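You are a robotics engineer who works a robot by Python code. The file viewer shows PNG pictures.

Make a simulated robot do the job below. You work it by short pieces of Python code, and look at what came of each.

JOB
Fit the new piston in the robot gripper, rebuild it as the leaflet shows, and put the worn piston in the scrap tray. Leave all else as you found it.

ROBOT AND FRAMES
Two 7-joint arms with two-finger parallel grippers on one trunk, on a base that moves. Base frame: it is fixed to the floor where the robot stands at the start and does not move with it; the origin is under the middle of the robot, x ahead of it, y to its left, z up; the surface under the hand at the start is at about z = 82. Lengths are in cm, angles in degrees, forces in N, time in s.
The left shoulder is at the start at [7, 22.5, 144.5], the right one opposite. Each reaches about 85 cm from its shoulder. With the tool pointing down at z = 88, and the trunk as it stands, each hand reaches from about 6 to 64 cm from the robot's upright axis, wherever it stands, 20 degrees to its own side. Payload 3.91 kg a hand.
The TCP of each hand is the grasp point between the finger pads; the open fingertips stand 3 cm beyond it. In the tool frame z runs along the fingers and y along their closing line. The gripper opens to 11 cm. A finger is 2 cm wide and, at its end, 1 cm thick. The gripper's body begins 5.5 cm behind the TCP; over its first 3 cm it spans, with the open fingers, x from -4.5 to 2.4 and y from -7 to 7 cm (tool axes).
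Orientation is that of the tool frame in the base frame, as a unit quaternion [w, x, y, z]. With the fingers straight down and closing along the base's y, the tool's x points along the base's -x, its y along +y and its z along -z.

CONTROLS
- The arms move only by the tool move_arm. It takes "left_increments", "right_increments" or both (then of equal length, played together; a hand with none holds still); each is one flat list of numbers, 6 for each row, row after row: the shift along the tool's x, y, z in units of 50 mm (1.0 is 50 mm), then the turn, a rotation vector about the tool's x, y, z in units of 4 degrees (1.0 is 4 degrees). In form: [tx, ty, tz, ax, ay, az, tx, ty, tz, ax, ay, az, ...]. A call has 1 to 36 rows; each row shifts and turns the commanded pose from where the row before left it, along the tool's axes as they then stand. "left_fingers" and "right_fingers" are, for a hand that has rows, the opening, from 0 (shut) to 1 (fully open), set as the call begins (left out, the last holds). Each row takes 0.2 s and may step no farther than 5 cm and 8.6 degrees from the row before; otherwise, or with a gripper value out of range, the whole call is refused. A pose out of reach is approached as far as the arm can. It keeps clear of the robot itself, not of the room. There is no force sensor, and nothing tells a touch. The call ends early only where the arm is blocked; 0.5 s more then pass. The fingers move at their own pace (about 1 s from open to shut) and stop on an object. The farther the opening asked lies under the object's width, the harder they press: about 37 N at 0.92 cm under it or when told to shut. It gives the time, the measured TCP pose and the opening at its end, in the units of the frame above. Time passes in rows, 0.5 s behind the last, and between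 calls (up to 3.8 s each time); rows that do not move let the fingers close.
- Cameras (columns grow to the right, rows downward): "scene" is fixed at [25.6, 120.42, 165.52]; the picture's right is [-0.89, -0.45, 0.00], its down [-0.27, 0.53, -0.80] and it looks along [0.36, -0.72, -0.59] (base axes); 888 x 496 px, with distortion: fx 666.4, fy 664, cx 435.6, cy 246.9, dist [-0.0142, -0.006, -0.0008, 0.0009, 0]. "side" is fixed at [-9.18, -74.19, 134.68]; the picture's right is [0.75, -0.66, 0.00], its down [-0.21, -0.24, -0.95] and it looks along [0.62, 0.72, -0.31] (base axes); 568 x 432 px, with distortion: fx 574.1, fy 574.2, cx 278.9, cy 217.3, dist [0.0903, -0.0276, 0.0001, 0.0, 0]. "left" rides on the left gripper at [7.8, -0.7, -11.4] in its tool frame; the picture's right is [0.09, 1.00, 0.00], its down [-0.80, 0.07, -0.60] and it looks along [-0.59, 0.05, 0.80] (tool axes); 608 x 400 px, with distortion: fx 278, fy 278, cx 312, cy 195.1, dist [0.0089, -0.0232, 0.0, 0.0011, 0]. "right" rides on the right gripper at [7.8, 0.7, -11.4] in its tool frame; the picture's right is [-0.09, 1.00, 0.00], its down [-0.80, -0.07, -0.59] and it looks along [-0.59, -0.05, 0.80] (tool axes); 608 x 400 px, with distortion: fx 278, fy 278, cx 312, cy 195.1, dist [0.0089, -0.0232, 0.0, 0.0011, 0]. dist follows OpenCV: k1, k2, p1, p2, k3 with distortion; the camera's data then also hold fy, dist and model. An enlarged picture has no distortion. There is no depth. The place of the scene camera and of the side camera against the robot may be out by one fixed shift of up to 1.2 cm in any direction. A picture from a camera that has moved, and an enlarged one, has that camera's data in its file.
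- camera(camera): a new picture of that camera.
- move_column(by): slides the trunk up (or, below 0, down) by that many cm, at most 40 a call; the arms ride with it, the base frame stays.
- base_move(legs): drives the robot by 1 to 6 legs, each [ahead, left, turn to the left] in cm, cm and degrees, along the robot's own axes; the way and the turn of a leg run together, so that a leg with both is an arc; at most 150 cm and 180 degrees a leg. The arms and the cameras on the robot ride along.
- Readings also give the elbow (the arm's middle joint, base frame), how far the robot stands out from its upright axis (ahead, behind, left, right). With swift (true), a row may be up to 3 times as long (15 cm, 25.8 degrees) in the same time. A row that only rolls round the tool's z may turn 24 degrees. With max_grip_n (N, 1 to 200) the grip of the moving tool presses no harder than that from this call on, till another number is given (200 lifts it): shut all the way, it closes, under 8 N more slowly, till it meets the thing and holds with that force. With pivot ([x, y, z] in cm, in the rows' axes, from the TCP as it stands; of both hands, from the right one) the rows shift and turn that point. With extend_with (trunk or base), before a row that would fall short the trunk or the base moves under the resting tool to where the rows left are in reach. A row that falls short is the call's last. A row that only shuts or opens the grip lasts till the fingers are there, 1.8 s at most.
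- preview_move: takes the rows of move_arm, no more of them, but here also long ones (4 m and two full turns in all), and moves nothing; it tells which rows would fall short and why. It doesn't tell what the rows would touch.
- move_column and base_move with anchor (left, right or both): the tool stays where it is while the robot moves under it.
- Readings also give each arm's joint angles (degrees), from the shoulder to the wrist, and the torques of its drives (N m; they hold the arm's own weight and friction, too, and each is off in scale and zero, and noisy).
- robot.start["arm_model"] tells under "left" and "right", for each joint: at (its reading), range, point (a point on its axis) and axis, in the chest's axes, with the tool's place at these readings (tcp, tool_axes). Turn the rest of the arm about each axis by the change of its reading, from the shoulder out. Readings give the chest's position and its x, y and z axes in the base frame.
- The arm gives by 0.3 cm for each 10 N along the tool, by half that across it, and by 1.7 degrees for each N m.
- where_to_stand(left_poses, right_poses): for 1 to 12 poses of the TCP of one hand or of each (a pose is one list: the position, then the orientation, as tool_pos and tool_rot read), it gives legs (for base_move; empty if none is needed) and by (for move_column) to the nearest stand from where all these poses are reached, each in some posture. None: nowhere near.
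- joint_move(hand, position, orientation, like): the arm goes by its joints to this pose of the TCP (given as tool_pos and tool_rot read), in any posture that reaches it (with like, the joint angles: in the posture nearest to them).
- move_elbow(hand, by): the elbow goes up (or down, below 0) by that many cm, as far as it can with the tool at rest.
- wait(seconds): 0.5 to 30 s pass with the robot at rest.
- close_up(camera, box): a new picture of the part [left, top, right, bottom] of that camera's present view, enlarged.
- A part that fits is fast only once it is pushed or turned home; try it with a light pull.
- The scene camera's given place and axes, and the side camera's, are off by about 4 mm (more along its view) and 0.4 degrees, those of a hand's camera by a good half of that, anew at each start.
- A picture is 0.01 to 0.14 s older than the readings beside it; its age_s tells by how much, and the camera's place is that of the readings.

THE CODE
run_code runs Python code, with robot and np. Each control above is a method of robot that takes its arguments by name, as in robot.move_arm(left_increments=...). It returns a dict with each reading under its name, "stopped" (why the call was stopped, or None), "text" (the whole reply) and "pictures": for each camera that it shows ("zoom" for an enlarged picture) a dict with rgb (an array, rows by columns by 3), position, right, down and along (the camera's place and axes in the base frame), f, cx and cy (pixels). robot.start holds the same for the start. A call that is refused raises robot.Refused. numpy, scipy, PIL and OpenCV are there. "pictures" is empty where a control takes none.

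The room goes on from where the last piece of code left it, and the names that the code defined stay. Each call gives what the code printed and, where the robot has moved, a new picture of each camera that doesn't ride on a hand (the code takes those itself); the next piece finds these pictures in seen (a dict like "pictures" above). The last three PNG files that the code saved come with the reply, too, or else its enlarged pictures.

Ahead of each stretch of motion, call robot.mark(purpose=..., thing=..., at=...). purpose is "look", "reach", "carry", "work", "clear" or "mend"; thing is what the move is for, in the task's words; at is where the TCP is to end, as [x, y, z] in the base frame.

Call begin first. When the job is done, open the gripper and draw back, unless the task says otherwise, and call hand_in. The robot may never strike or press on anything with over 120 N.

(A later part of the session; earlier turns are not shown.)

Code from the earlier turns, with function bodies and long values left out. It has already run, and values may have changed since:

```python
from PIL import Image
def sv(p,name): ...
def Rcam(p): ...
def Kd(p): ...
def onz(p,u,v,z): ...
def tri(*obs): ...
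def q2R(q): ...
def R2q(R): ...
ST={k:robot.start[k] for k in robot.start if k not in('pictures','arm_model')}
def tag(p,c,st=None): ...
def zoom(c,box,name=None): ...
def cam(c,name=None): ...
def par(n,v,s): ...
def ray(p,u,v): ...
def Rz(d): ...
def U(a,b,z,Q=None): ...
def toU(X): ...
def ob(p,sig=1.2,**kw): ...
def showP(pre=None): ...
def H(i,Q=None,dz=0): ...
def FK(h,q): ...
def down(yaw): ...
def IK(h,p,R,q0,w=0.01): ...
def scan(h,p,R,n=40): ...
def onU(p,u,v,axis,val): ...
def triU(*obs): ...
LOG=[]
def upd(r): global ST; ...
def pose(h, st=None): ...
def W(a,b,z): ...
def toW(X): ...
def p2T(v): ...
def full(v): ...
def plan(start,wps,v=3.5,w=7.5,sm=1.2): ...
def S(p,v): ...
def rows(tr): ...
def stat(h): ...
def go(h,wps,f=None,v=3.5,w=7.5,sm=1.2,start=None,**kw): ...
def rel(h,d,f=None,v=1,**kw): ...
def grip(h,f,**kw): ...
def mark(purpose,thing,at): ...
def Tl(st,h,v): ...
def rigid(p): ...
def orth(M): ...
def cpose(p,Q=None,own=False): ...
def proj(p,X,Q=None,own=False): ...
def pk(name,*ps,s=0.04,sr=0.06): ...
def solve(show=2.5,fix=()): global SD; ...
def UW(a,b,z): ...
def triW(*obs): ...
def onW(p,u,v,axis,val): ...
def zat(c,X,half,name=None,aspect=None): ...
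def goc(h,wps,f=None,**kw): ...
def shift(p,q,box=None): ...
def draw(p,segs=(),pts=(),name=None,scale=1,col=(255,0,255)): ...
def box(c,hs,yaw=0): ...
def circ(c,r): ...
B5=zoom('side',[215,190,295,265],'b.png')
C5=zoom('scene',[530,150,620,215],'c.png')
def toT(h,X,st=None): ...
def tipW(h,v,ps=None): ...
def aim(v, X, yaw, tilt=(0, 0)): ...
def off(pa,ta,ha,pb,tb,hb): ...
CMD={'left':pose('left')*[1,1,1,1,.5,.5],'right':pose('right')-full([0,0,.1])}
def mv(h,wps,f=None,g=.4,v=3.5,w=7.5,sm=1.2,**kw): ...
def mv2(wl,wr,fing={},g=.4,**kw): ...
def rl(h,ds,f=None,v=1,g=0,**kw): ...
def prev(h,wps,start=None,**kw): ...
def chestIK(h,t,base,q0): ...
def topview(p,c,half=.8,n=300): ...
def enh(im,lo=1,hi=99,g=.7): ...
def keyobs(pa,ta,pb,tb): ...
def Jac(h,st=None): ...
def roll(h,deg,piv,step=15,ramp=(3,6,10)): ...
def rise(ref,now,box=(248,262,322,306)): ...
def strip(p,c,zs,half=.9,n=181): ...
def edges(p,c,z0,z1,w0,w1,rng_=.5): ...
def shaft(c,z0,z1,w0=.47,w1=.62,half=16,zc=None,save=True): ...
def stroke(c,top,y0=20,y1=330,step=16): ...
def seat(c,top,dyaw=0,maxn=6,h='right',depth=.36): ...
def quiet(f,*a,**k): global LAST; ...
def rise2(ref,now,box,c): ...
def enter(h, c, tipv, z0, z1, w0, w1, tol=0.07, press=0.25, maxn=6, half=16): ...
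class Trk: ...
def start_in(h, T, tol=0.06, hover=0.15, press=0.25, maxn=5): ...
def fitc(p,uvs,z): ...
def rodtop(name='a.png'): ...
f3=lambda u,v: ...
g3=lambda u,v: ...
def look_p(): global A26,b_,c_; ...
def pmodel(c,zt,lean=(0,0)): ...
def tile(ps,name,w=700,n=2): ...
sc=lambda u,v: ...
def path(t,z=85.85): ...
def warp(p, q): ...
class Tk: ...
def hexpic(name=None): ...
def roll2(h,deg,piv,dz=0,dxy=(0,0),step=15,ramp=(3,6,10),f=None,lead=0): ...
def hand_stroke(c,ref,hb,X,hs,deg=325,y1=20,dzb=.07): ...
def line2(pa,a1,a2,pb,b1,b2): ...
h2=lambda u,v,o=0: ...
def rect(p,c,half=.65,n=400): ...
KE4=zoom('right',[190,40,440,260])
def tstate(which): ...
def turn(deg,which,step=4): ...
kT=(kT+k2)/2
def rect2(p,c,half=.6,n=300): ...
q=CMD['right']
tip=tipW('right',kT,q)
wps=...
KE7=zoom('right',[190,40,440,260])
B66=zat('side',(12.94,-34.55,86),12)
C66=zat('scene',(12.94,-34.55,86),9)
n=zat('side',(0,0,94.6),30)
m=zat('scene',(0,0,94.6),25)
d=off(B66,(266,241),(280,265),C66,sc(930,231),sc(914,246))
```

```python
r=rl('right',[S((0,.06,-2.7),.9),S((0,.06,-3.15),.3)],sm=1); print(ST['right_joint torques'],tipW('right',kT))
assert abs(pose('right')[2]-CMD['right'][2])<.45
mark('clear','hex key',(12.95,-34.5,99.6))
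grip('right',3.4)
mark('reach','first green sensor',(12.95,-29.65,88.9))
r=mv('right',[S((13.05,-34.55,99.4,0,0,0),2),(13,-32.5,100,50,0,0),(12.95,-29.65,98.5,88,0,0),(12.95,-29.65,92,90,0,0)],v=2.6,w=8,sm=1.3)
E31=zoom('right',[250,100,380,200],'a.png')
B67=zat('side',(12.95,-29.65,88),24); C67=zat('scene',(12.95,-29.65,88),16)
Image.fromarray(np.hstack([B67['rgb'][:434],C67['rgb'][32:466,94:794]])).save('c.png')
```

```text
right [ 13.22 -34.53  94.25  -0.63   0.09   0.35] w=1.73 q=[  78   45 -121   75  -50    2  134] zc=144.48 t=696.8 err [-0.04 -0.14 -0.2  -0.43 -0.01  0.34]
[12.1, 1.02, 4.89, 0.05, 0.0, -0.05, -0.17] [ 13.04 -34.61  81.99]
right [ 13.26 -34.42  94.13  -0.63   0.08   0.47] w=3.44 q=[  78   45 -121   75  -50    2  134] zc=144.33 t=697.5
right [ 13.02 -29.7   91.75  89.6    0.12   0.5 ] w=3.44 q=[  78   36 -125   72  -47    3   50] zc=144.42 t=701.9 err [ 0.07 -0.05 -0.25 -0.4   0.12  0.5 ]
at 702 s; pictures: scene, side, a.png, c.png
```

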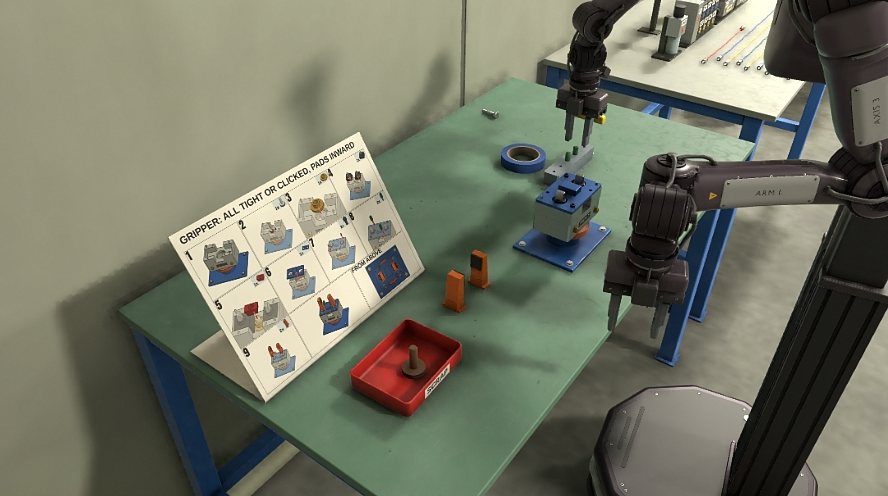

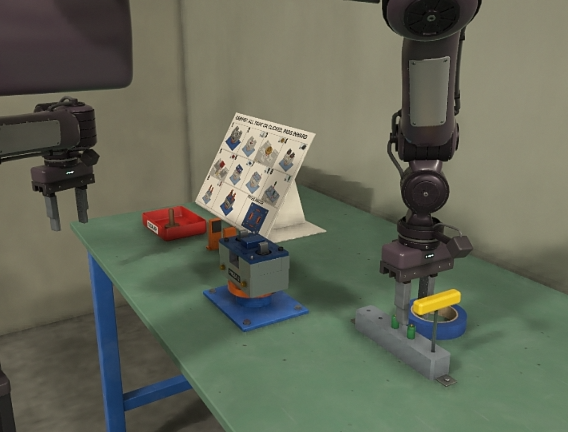

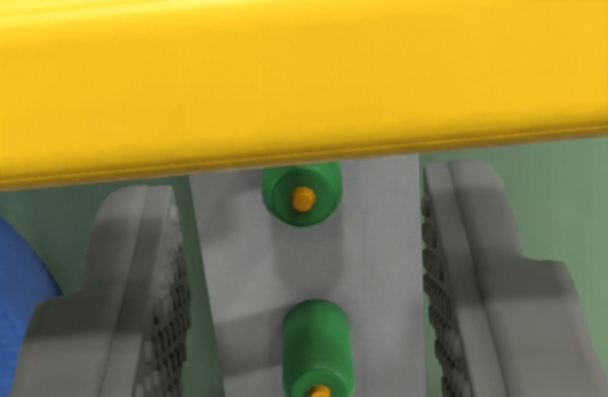

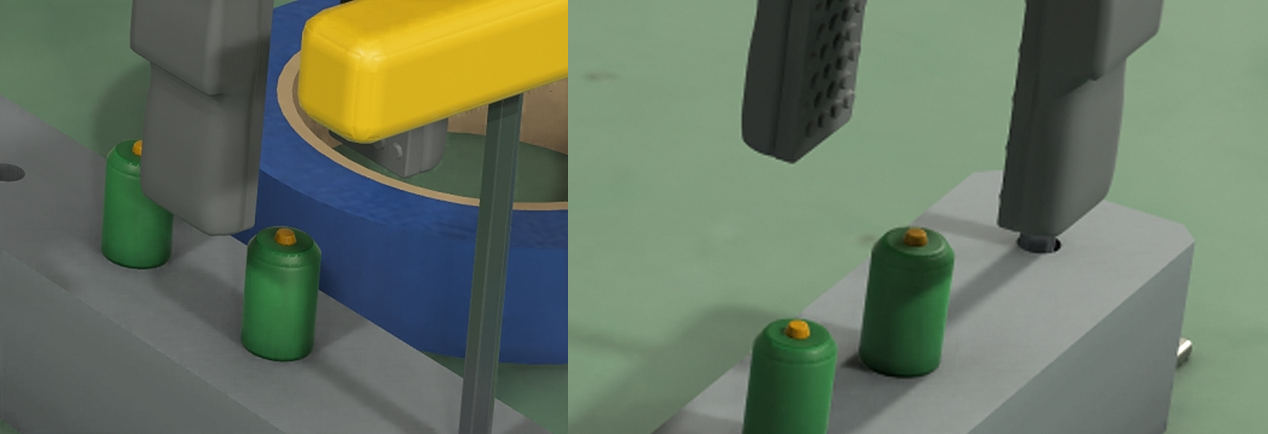

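```python
s1,e=triW((B67,286,233),(C67,*sc(916,233)),(E31,303,199)); s2=onW(C67,*sc(797.5,326),2,s1[2]); print(s1,e,s2,toT('right',s1))
d=s1[:2]-pose('right')[:2]
r=rl('right',[(d[0],d[1],-1),(d[0],d[1],88.95-CMD['right'][2])],f=2.4,v=1.2,sm=1)
t=toT('right',s1); print(t); assert abs(t[0])<.35 and abs(t[1])<.35
grip('right',0); E32=zoom('right',[250,100,380,200]); w=ST['right_grip_width']
if 1.0<w<1.3:
    mark('carry','first green sensor',(-3.34,-2.93,97.65))
    r=mv('right',[S((12.95,-29.62,92,90,0,0),1.2),(12.6,-28.5,97,90,0,0),(7,-19,102.5,90,0,0),(-3.2,-3.4,102.3,90,0,0),S((-3.34,-2.93,101.5,90,0,0),1.2),S((-3.34,-2.93,100.4,90,0,0),.9)],v=2.7,sm=1.8)
    E33=zoom('right',[250,100,380,200])
    B68=zat('side',(-3.34,-2.93,95.3),14); C68=zat('scene',(-3.34,-2.93,95.3),11)
    Image.fromarray(np.hstack([B68['rgb'][:434],C68['rgb'][32:466,94:794]])).save('c.png'); tile([E32,E33],'a.png',w=608)
```

```text
[ 12.96 -29.69  87.7 ] [0.01 0.01 0.02] [ 13.   -25.83  87.7 ] [-0.    0.02  4.05]
right [ 12.77 -29.69  88.65  89.6    0.18   0.75] w=2.42 q=[  73   34 -125   66  -44    3   49] zc=144.42 t=702.9 err [-0.15 -0.03 -0.3  -0.24  0.13  0.55]
[-0.   -0.2   0.95]
right [ 12.78 -29.7   88.73  89.76   0.12   0.5 ] w=1.16 q=[  73   34 -125   66  -44    3   49] zc=144.35 t=703.7
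right [ -3.39  -2.9  100.28  90.17   0.22   0.26] w=1.16 q=[  81    8 -113   93  -66  -10   94] zc=144.24 t=708.8 err [-0.05  0.03 -0.12  0.17  0.22  0.26]
at 709 s; pictures: scene, side, c.png, a.png
```

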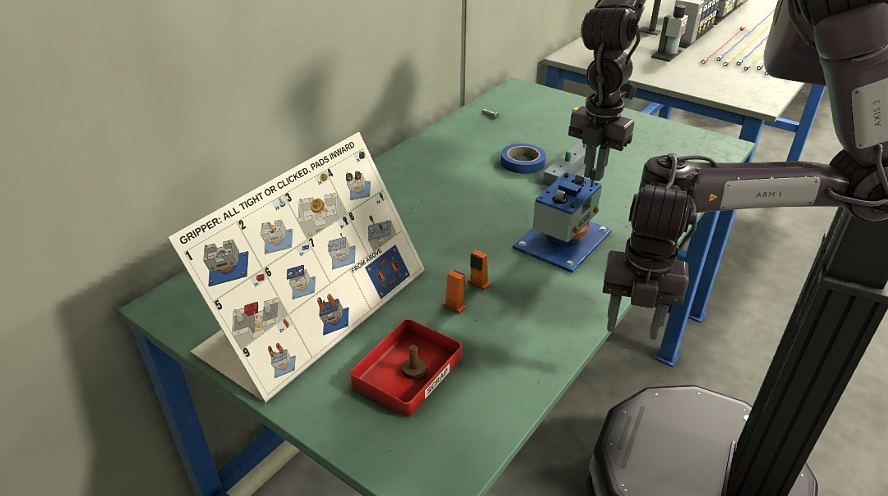

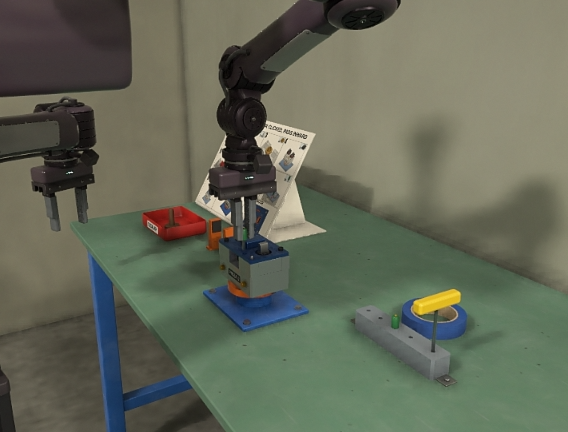

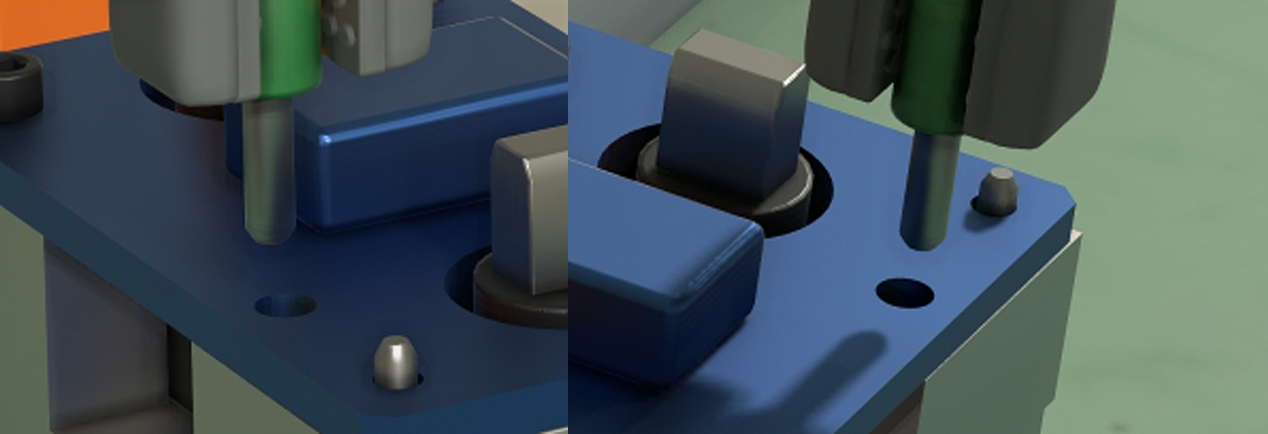

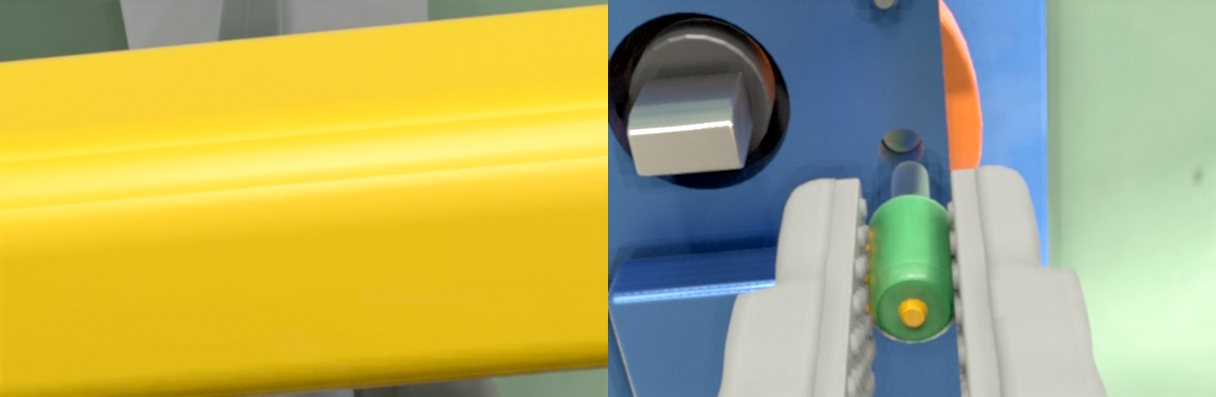

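```python
d=off(B68,(270,237),(285.5,304),C68,sc(921,241),sc(905,292.5))
at=line2(B68,(268,105),(270.5,225),C68,sc(935,140),sc(922.5,230)); print(at(95.2),at(97))
T=Tk((-3.34,-2.93,95.3),14,11,B68,C68,(150,40,318,110),(340,60,560,165),d)
r=rl('right',[S((d[0],d[1],-.3),.25),S((d[0],d[1],d[2]+.1),.3)],sm=1)
try: d=T.d()
except Exception as e: print(e)
```

```text
tip [-3.48 -2.83 95.04] [0. 0.] hole [-3.33 -2.9  94.18] [0.01 0.01] d [ 0.14 -0.07 -0.87]
[-3.47 -2.84 95.2 ] [-3.45 -2.81 97.  ]
right [-3.4  -3.02 99.67 90.17  0.22  0.26] w=1.16 q=[  80    8 -114   92  -65  -11   93] zc=144.24 t=709.8 err [-0.18 -0.02  0.08  0.1   0.13  0.16]
  d [-0.06  0.08 -0.21] match 0.91 0.91 res 0.9
at 710 s; pictures: scene, side, c.png
```

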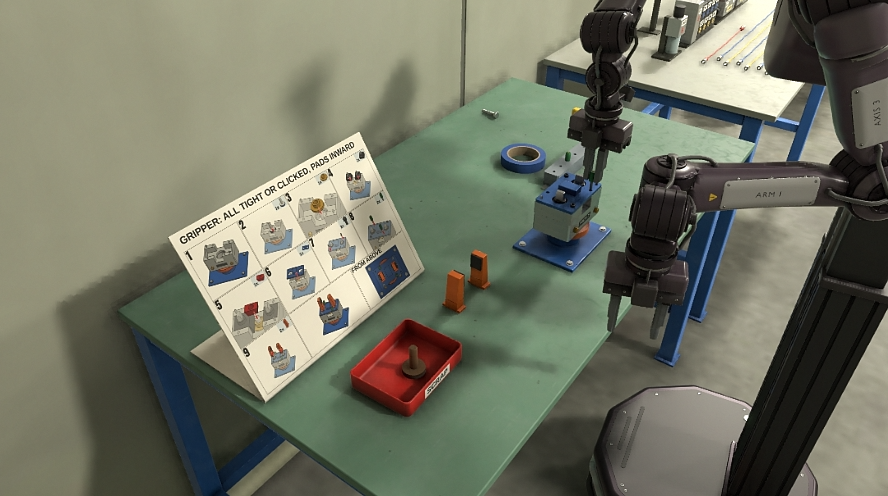

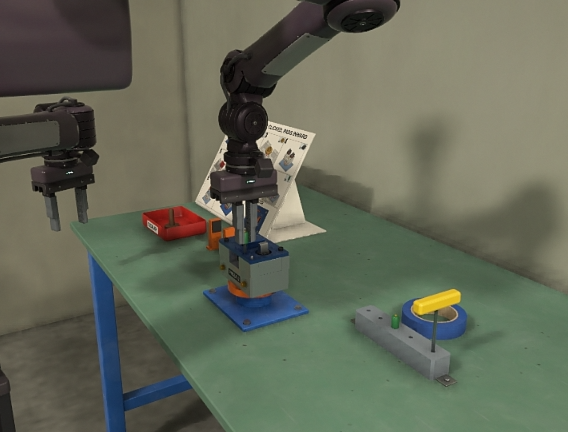

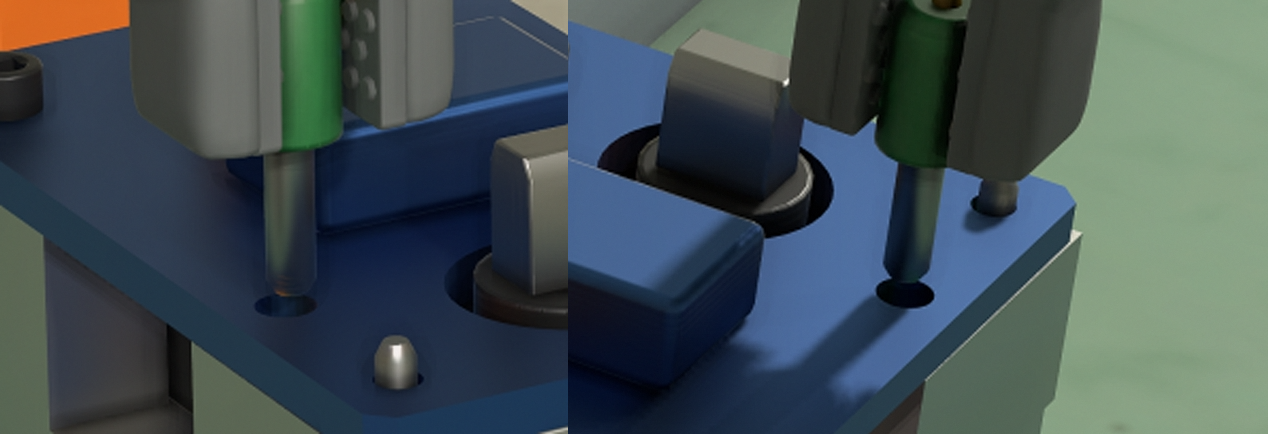

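```python
r=rl('right',[S((-.04,.05,-.2),.2),S((-.04,.05,-1.3),.4)],sm=1); print(ST['right_joint torques'])
e=pose('right')-CMD['right']
if e[2]<.3:
    mark('work','first green sensor',(-3.34,-2.93,97.4))
    r=rl('right',[S((0,0,-1.05),.35)],sm=1); print(ST['right_joint torques'])
B69=zat('side',(-3.34,-2.93,95.3),14); C69=zat('scene',(-3.34,-2.93,95.3),11); E34=zoom('right',[250,100,380,200])
Image.fromarray(np.hstack([B69['rgb'][:434],C69['rgb'][32:466,94:794]])).save('c.png'); tile([E33,E34],'a.png',w=608)
for s in LOG:
    if 30<s['t']<62: print(s['t'],np.round(pose('right',s),2)[:3],s['right_joint torques'],s['right_grip_width'])
```

```text
right [-3.24 -3.05 98.25 90.17  0.12  0.5 ] w=1.16 q=[  78    8 -115   90  -64  -11   92] zc=144.24 t=711.2 err [ 0.02 -0.11 -0.04  0.1   0.03  0.39]
[10.62, 0.15, 6.14, 1.76, 0.0, -0.09, -0.21]
right [-3.27 -2.92 97.44 90.17  0.15  0.18] w=1.16 q=[  78    7 -115   89  -63  -12   91] zc=144.33 t=712.2 err [-0.01  0.02  0.2   0.1   0.06  0.07]
[9.52, -0.99, 4.79, 0.88, 0.27, -0.28, -0.11]
31.7 [  7.35 -35.3  108.22] [10.56, 1.19, 6.12, 2.33, -0.03, -0.05, -0.05] 11.0
36.5 [ -3.39  -3.04 100.45] [11.1, -2.04, 6.35, 2.54, -0.07, -0.09, -0.09] 2.57
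37.7 [-3.41 -2.79 97.67] [10.5, -2.59, 5.09, 2.44, -0.02, -0.06, -0.12] 2.57
38.4 [-3.36 -2.8  97.69] [10.56, -3.62, 5.8, 2.1, 0.18, 0.13, -0.11] 1.13
40.3 [ -3.32  -2.79 102.26] [11.5, -1.35, 5.75, 1.85, -0.12, 0.07, -0.2] 1.13
43.5 [ 12.98 -29.86  92.21] [13.03, 0.68, 4.38, -0.06, -0.06, -0.17, -0.05] 1.13
44.5 [ 12.92 -29.41  91.24] [12.97, -0.39, 3.85, -0.4, 0.01, -0.09, -0.04] 1.13
45.7 [ 13.05 -29.37  91.02] [9.02, 1.0, 2.48, -0.8, 0.46, -0.38, -0.11] 1.13
47.0 [ 13.04 -29.65  90.78] [13.49, 1.14, 3.83, -0.52, -0.24, -0.06, -0.13] 1.13
48.1 [ 12.94 -29.57  89.16] [13.44, 1.26, 3.34, -0.69, -0.2, -0.13, -0.07] 1.13
49.1 [ 12.96 -29.6   89.17] [13.68, -0.5, 3.83, -0.42, -0.05, -0.01, -0.1] 2.63
50.7 [ 10.93 -26.8  101.4 ] [12.8, -0.44, 6.23, 0.39, -0.09, -0.02, -0.13] 2.63
52.4 [ 11.45 -14.23 101.57] [13.26, 1.26, 5.9, 0.5, -0.17, -0.13, -0.18] 2.63
55.2 [ 3.21  2.6  99.91] [13.22, -1.55, 5.38, 1.71, -0.01, -0.05, -0.23] 2.63
56.6 [ 3.17  2.82 97.47] [12.14, -1.88, 5.52, 1.41, 0.02, -0.15, -0.13] 2.63
57.3 [ 3.18  2.85 97.45] [12.53, -1.18, 5.15, 1.32, -0.49, -0.24, -0.12] 1.15
59.0 [  3.48   2.74 101.74] [12.28, -1.14, 5.94, 1.74, -0.11, 0.02, -0.21] 1.14
at 712 s; pictures: scene, side, c.png, a.png
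```

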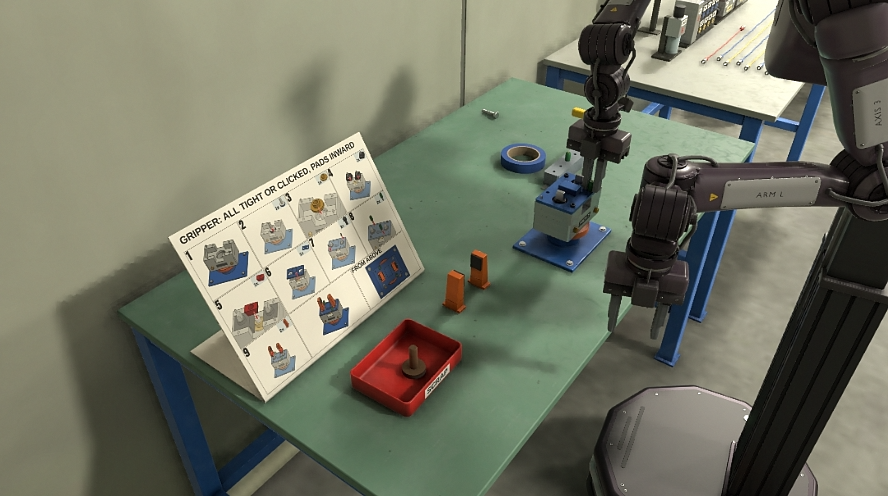

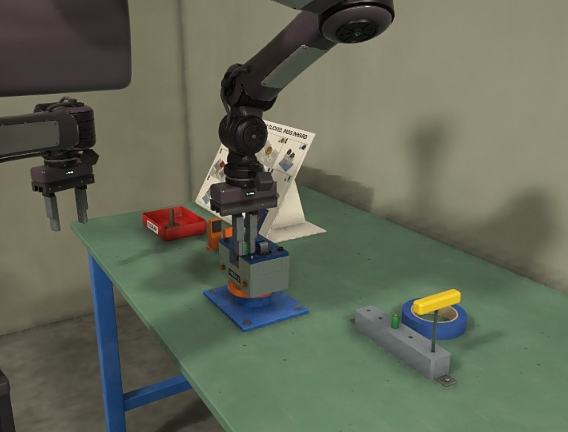

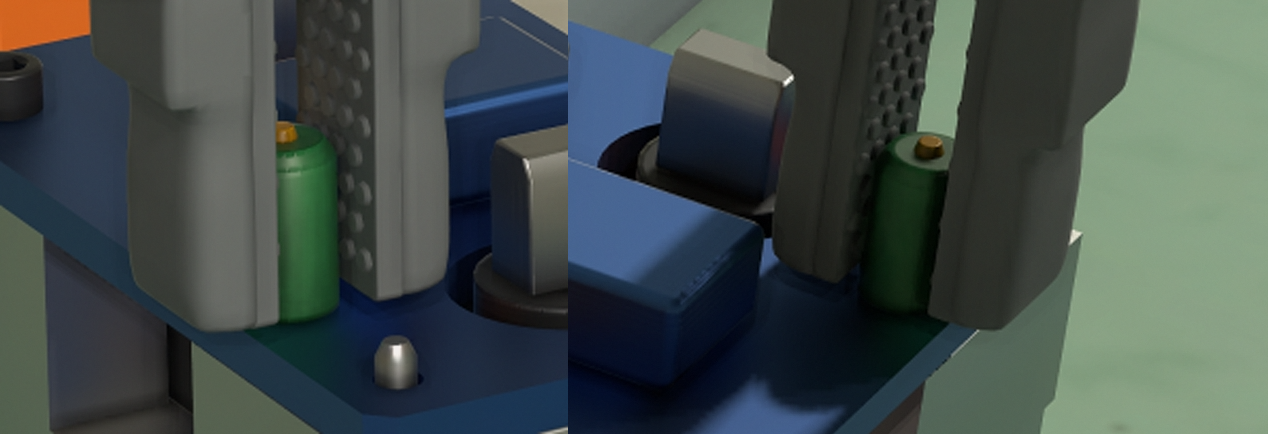

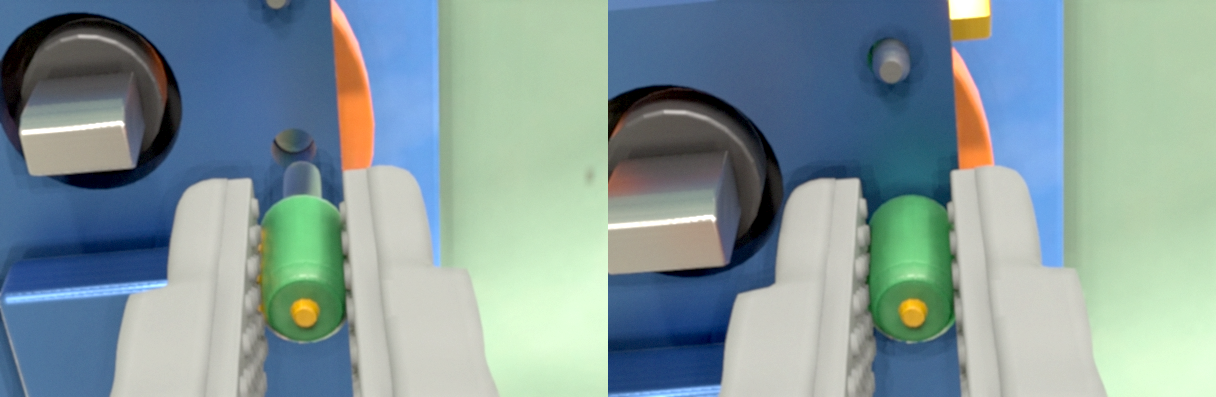

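```python
print(triW((B69,285,126),(C69,*sc(930,143))))
r=rl('right',[S((0,0,-.55),.2)],sm=1); print(ST['right_joint torques'])
B70=zat('side',(-3.34,-2.93,95.3),14); C70=zat('scene',(-3.34,-2.93,95.3),11); E35=zoom('right',[250,100,380,200])
print(shift(B69,B70,(279,115,335,200)),shift(C69,C70,(415,160,470,215)), shift(E34,E35,(265,190,345,345)))
Image.fromarray(np.hstack([B70['rgb'][:434],C70['rgb'][32:466,94:794]])).save('c.png')
o=[(k,v['st']['t'],round(v['f'])) for k,v in list(globals().items()) if isinstance(v,dict) and 'rgb' in v and 'st' in v and v['st']['t']<37 and v['f']>2000]; print(o)
```

```text
(array([-3.32, -2.94, 96.44]), array([0.03, 0.03]))
right [-3.27 -2.92 97.44 90.17  0.23  0.1 ] w=1.16 q=[  77    7 -115   88  -63  -12   91] zc=144.33 t=713.2 err [-0.01  0.02  0.75  0.1   0.15 -0.  ]
[5.91, -0.8, 1.74, -0.31, 0.52, -0.29, -0.27]
(array([-0.18,  0.19]), 1.0) (array([0.27, 0.08]), 1.0) (array([-0.02,  0.  ]), 1.0)
[('ZS', 0.0, 3005), ('ZD2', 0.0, 2772), ('ZD3', 0.0, 2185), ('ZS_p', 0.0, 3935), ('ZD_p', 0.0, 3118), ('ZD_f', 0.0, 3328), ('ZS_t', 0.0, 2998), ('ZS_r', 0.0, 3912), ('ZD_r', 0.0, 2934), ('ZK', 0.0, 3137), ('C3', 7.8, 3306), ('B4', 12.1, 3115), ('C4', 12.1, 5513), ('Zt1', 12.1, 5579), ('Zt2', 12.1, 9437), ('Ks', 29.9, 5505), ('B5', 36.5, 3321), ('C5', 36.5, 5088)]
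at 713 s; pictures: scene, side, c.png
```

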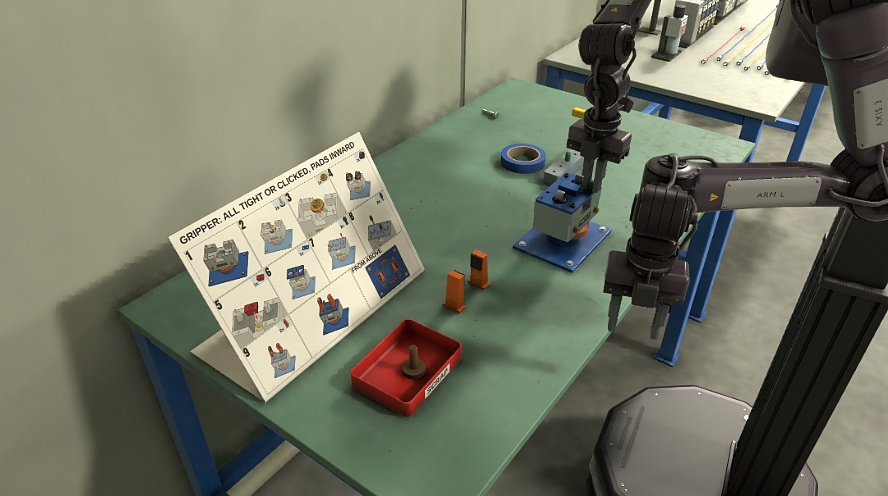

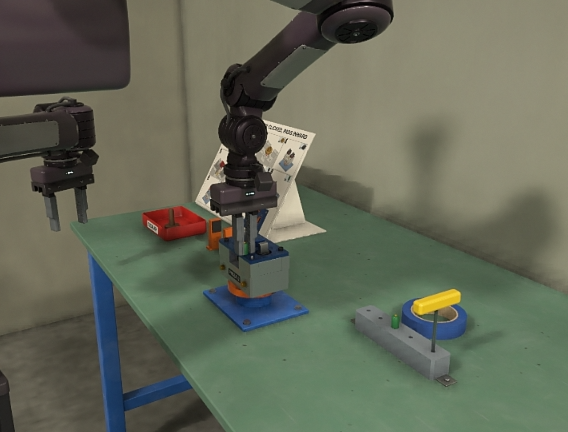

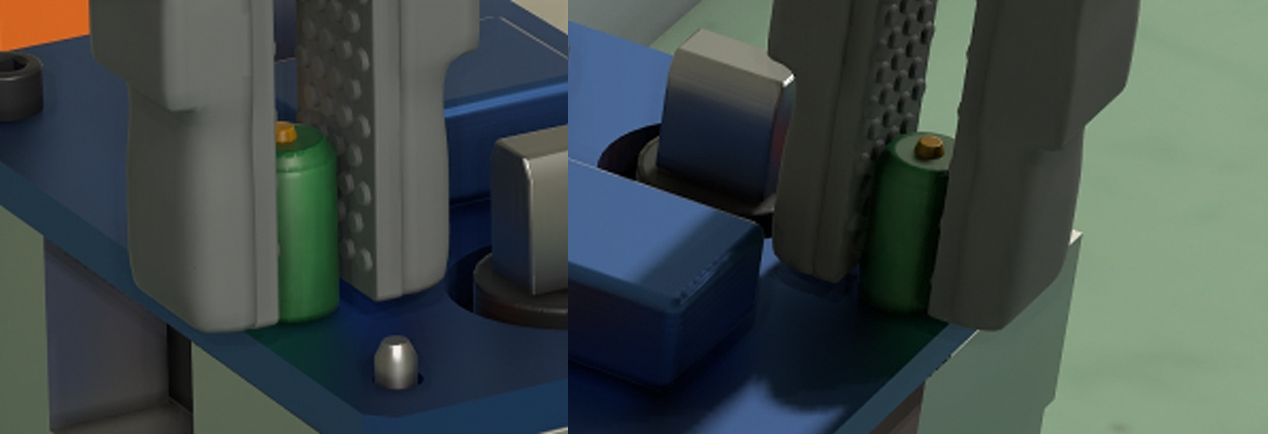

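```python
o1=warp(B5,B70); o2=warp(C5,C70)
print('vs start',shift(o1,B70,(279,115,332,200)),shift(o2,C70,(425,162,468,215)))
r=rl('right',[S((0,0,1.0),.25)],sm=1); print(ST['right_joint torques'])
B71=zat('side',(-3.34,-2.93,95.3),14); C71=zat('scene',(-3.34,-2.93,95.3),11)
print(shift(B70,B71,(279,115,335,200)),shift(C70,C71,(415,160,470,215)))
Image.fromarray(np.vstack([np.hstack([o1['rgb'][:434],o2['rgb'][32:466,94:794]]),np.hstack([B71['rgb'][:434],C71['rgb'][32:466,94:794]])])).save('c.png')
```

```text
vs start (array([1.32, 0.6 ]), 0.88) (array([-257.68,  144.05]), 0.82)
right [-3.27 -2.92 97.44 90.17  0.15  0.18] w=1.16 q=[  78    7 -116   89  -62  -12   91] zc=144.4 t=714.4 err [-0.01  0.02 -0.25  0.1   0.06  0.07]
[12.6, -0.34, 6.85, 1.83, -0.08, -0.25, -0.06]
(array([ 0.21, -0.27]), 1.0) (array([-0.37, -0.12]), 1.0)
at 714 s; pictures: scene, side, c.png
```

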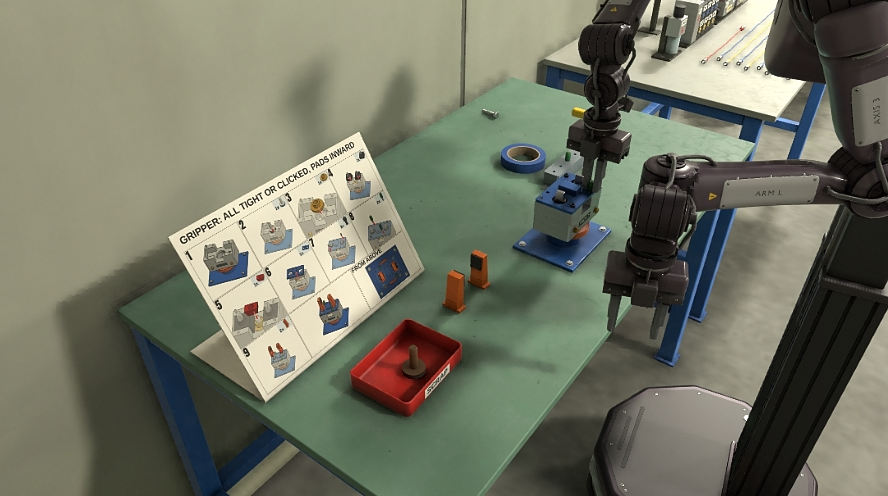

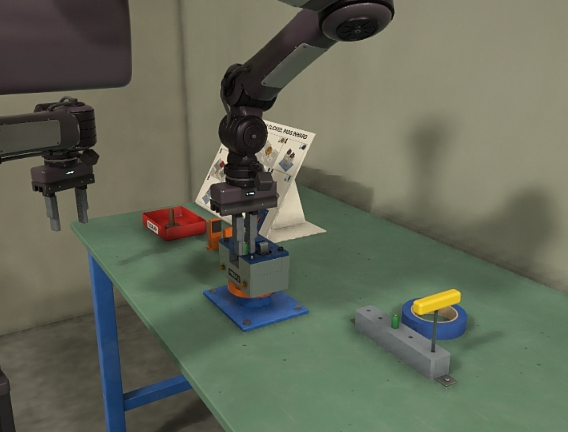

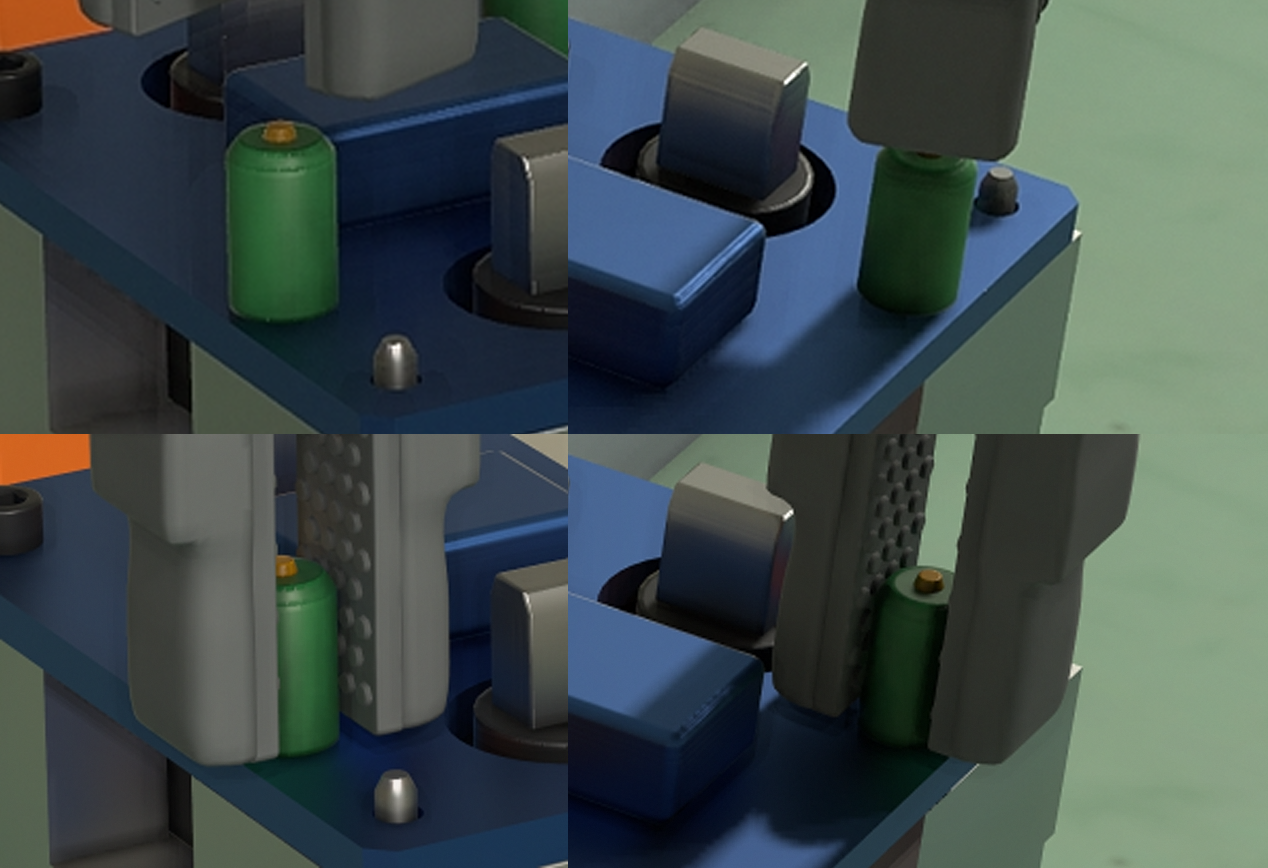

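```python
mark('clear','first green sensor',(-3.3,-2.95,101))
r=rl('right',[(0,0,-.2),(0,0,-.2)],f=2.1,v=.3,sm=1)
mark('reach','second green sensor',(13.0,-25.83,88.9))
r=mv('right',[S((-3.3,-2.95,100.6,90,0,0),1.6),(0,-8,101.5,90,0,0),(12.6,-25,97.5,90,0,0),(13.0,-25.83,94.5,90,0,0),S((13.0,-25.83,91.8,90,0,0),2)],v=3.3,sm=1.4)
E36=zoom('right',[250,100,380,200],'a.png')
B72=zat('side',(13,-25.83,88),20); C72=zat('scene',(13,-25.83,88),14)
Image.fromarray(np.hstack([B72['rgb'][:434],C72['rgb'][32:466,94:794]])).save('c.png')
n=zat('side',(-3.34,-2.93,95.3),14); print(shift(o1,n,(230,115,335,320))); Image.fromarray(np.hstack([o1['rgb'],n['rgb']])).save('b.png')
```

```text
right [-3.31 -3.04 97.44 90.17  0.04  0.41] w=2.16 q=[  78    7 -116   89  -62  -12   91] zc=144.43 t=715.6 err [-0.05 -0.1  -0.05  0.1  -0.04  0.31]
right [ 12.94 -25.82  92.    89.76   0.09  -0.07] w=2.16 q=[  78   32 -124   72  -48    2   54] zc=144.43 t=719.5 err [-0.06  0.01  0.2  -0.24  0.09 -0.07]
(array([1.01, 0.44]), 0.88)
at 720 s; pictures: scene, side, a.png, c.png, b.png
```

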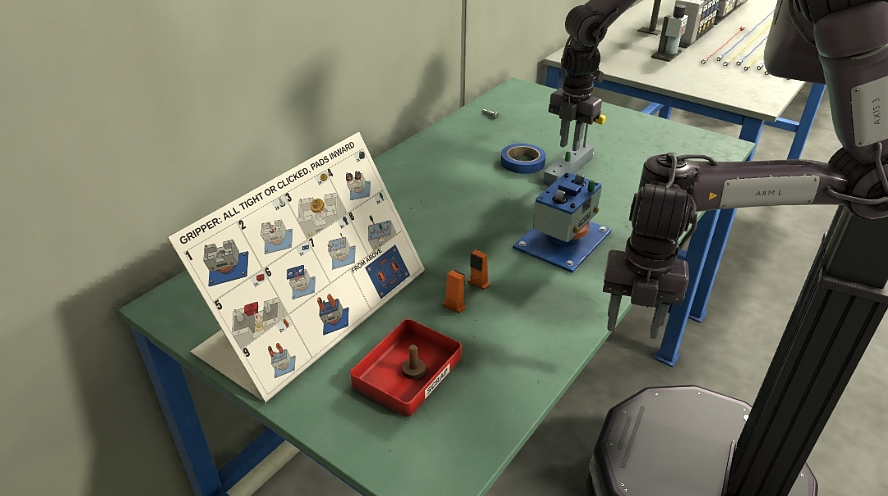

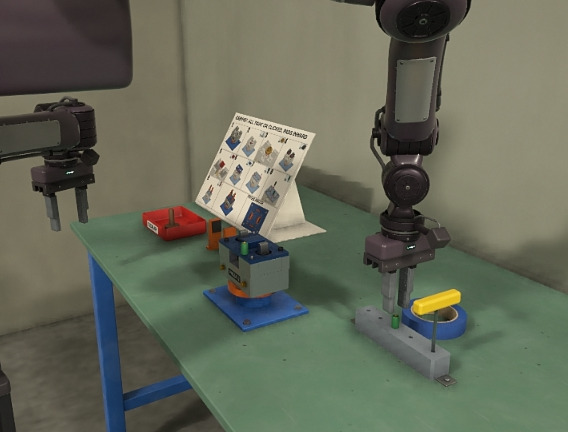

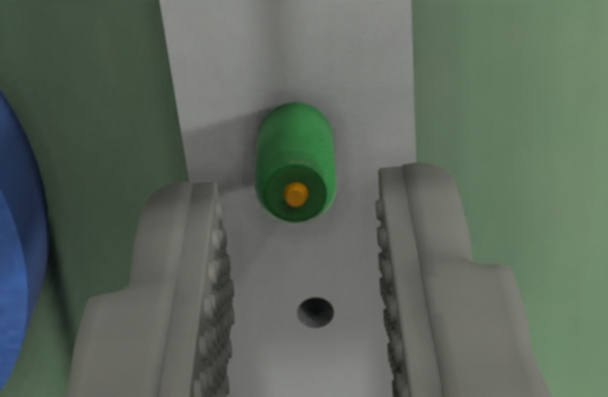

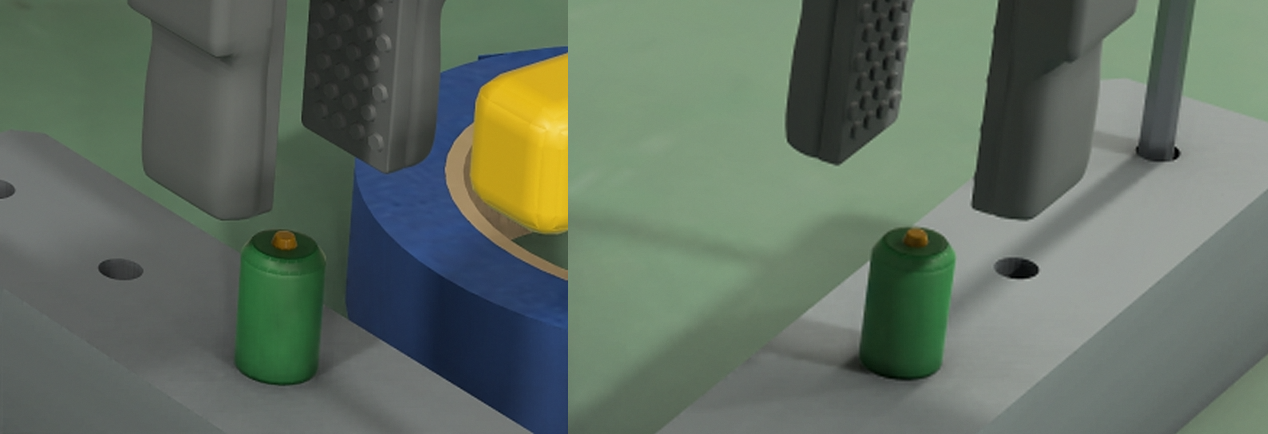

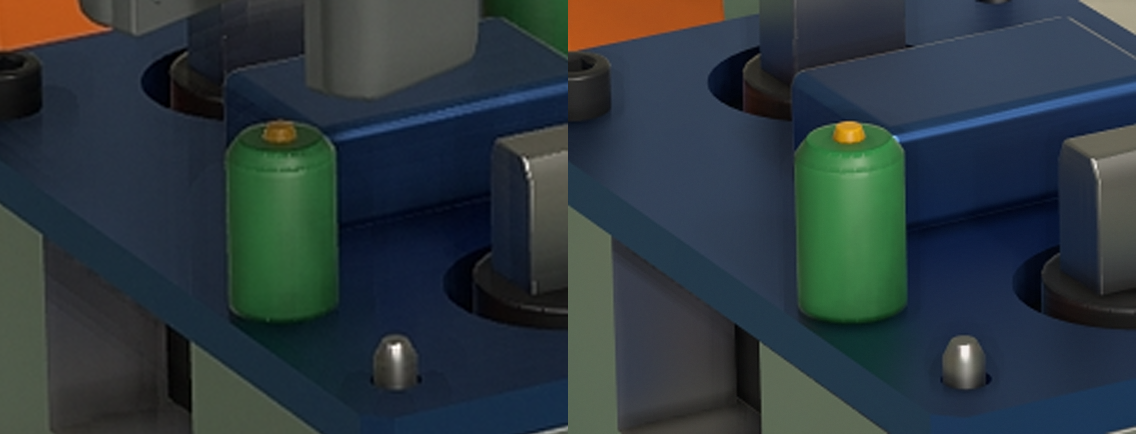

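```python
s2,e=triW((B72,284,237),(C72,*sc(916,233)),(E36,295.5,195)); print(s2,e,toT('right',s2))
d=s2[:2]-pose('right')[:2]
r=rl('right',[(d[0]+.05,d[1],-1),(d[0]+.05,d[1],88.9-CMD['right'][2])],v=1.2,sm=1)
t=toT('right',s2); print(t); assert abs(t[0])<.35 and abs(t[1])<.35
grip('right',0); E37=zoom('right',[250,100,380,200]); w=ST['right_grip_width']
if 1.0<w<1.3:
    mark('carry','second green sensor',(3.27,2.87,97.6))
    r=mv('right',[S((13,-25.8,92,90,0,0),1.2),(12.6,-24.5,97,90,0,0),(9,-14,102.6,90,0,0),(3.4,2.4,102.5,90,0,0),S((3.3,2.87,101.6,90,0,0),1.2),S((3.3,2.87,100.5,90,0,0),.9)],v=2.7,sm=1.8)
    E38=zoom('right',[250,100,380,200])
    B73=zat('side',(3.27,2.87,95.6),14); C73=zat('scene',(3.27,2.87,95.6),11)
    Image.fromarray(np.hstack([B73['rgb'][:434],C73['rgb'][32:466,94:794]])).save('c.png'); tile([E37,E38],'a.png',w=608)
```

```text
[ 13.02 -25.83  87.7 ] [0.05 0.04 0.06] [ 0.01 -0.07  4.3 ]
right [ 13.01 -25.95  88.97  89.76   0.07   0.09] w=2.16 q=[  73   29 -125   65  -45    2   53] zc=144.43 t=720.7 err [-0.1  -0.12  0.07 -0.14  0.04  0.12]
[-0.12 -0.01  1.27]
right [ 13.04 -25.97  88.84  89.76   0.07   0.09] w=1.15 q=[  73   29 -125   65  -45    3   52] zc=144.43 t=721.5
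right [  3.29   2.89 100.47  89.76   0.     0.  ] w=1.15 q=[  81   -4 -114   69  -65    0   85] zc=144.14 t=726.7 err [-0.01  0.02 -0.03 -0.24  0.    0.  ]
at 727 s; pictures: scene, side, c.png, a.png
```

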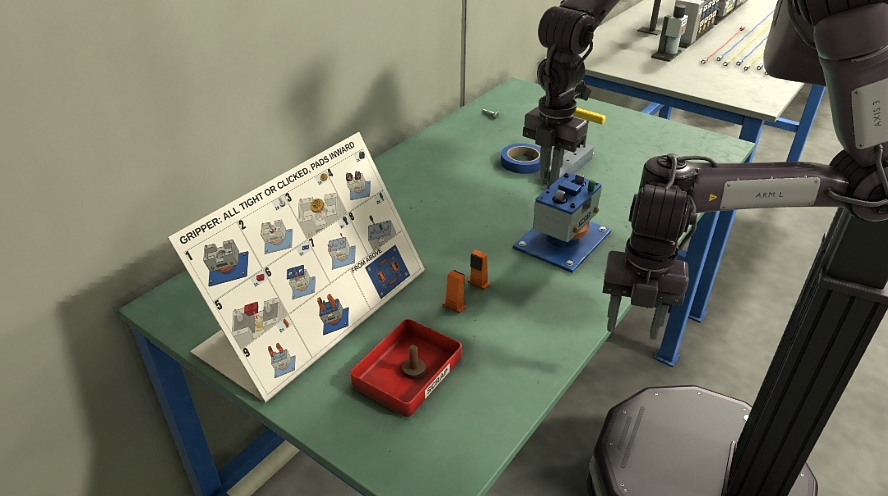

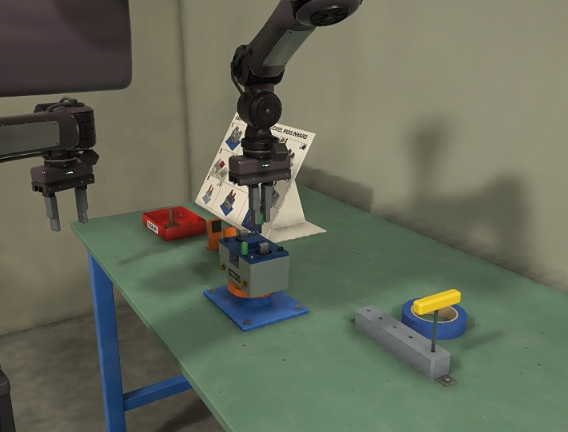

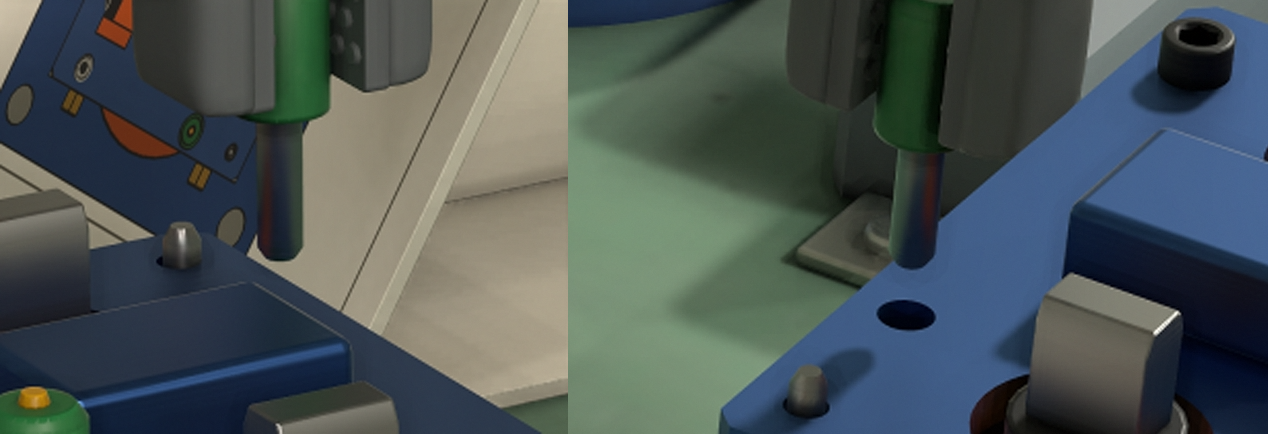

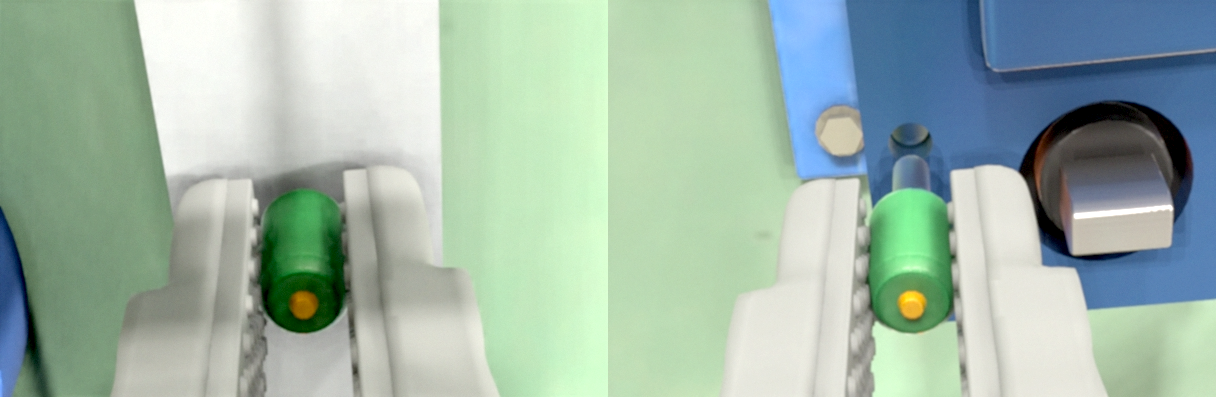

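```python
tp=triW((B73,281,255),(C73,*sc(912,258)))[0]; hl=onW(C73,*sc(906,314.5),2,94.17); print(tp,hl)
d=np.r_[(hl[:2]+[3.27,2.87])/2,94.17]-tp; print(d)
T=Tk((3.27,2.87,95.6),14,11,B73,C73,(215,50,400,125),(395,80,600,185),d)
r=rl('right',[S((d[0],d[1],-.3),.3),S((d[0],d[1],d[2]+.1),.3)],sm=1)
try: d=T.d()
except Exception as e: print(e)
```

```text
[ 3.26  2.95 95.04] [ 3.25  2.93 94.17]
[ 0.   -0.05 -0.87]
right [ 3.13  2.7  99.59 89.76 -0.01  0.16] w=1.15 q=[  80   -4 -114   69  -64    0   84] zc=144.14 t=727.7 err [-0.17 -0.12 -0.13 -0.14 -0.01  0.16]
  d [0.04 0.15 0.03] match 0.98 0.98 res 0.3
at 728 s; pictures: scene, side, c.png
```

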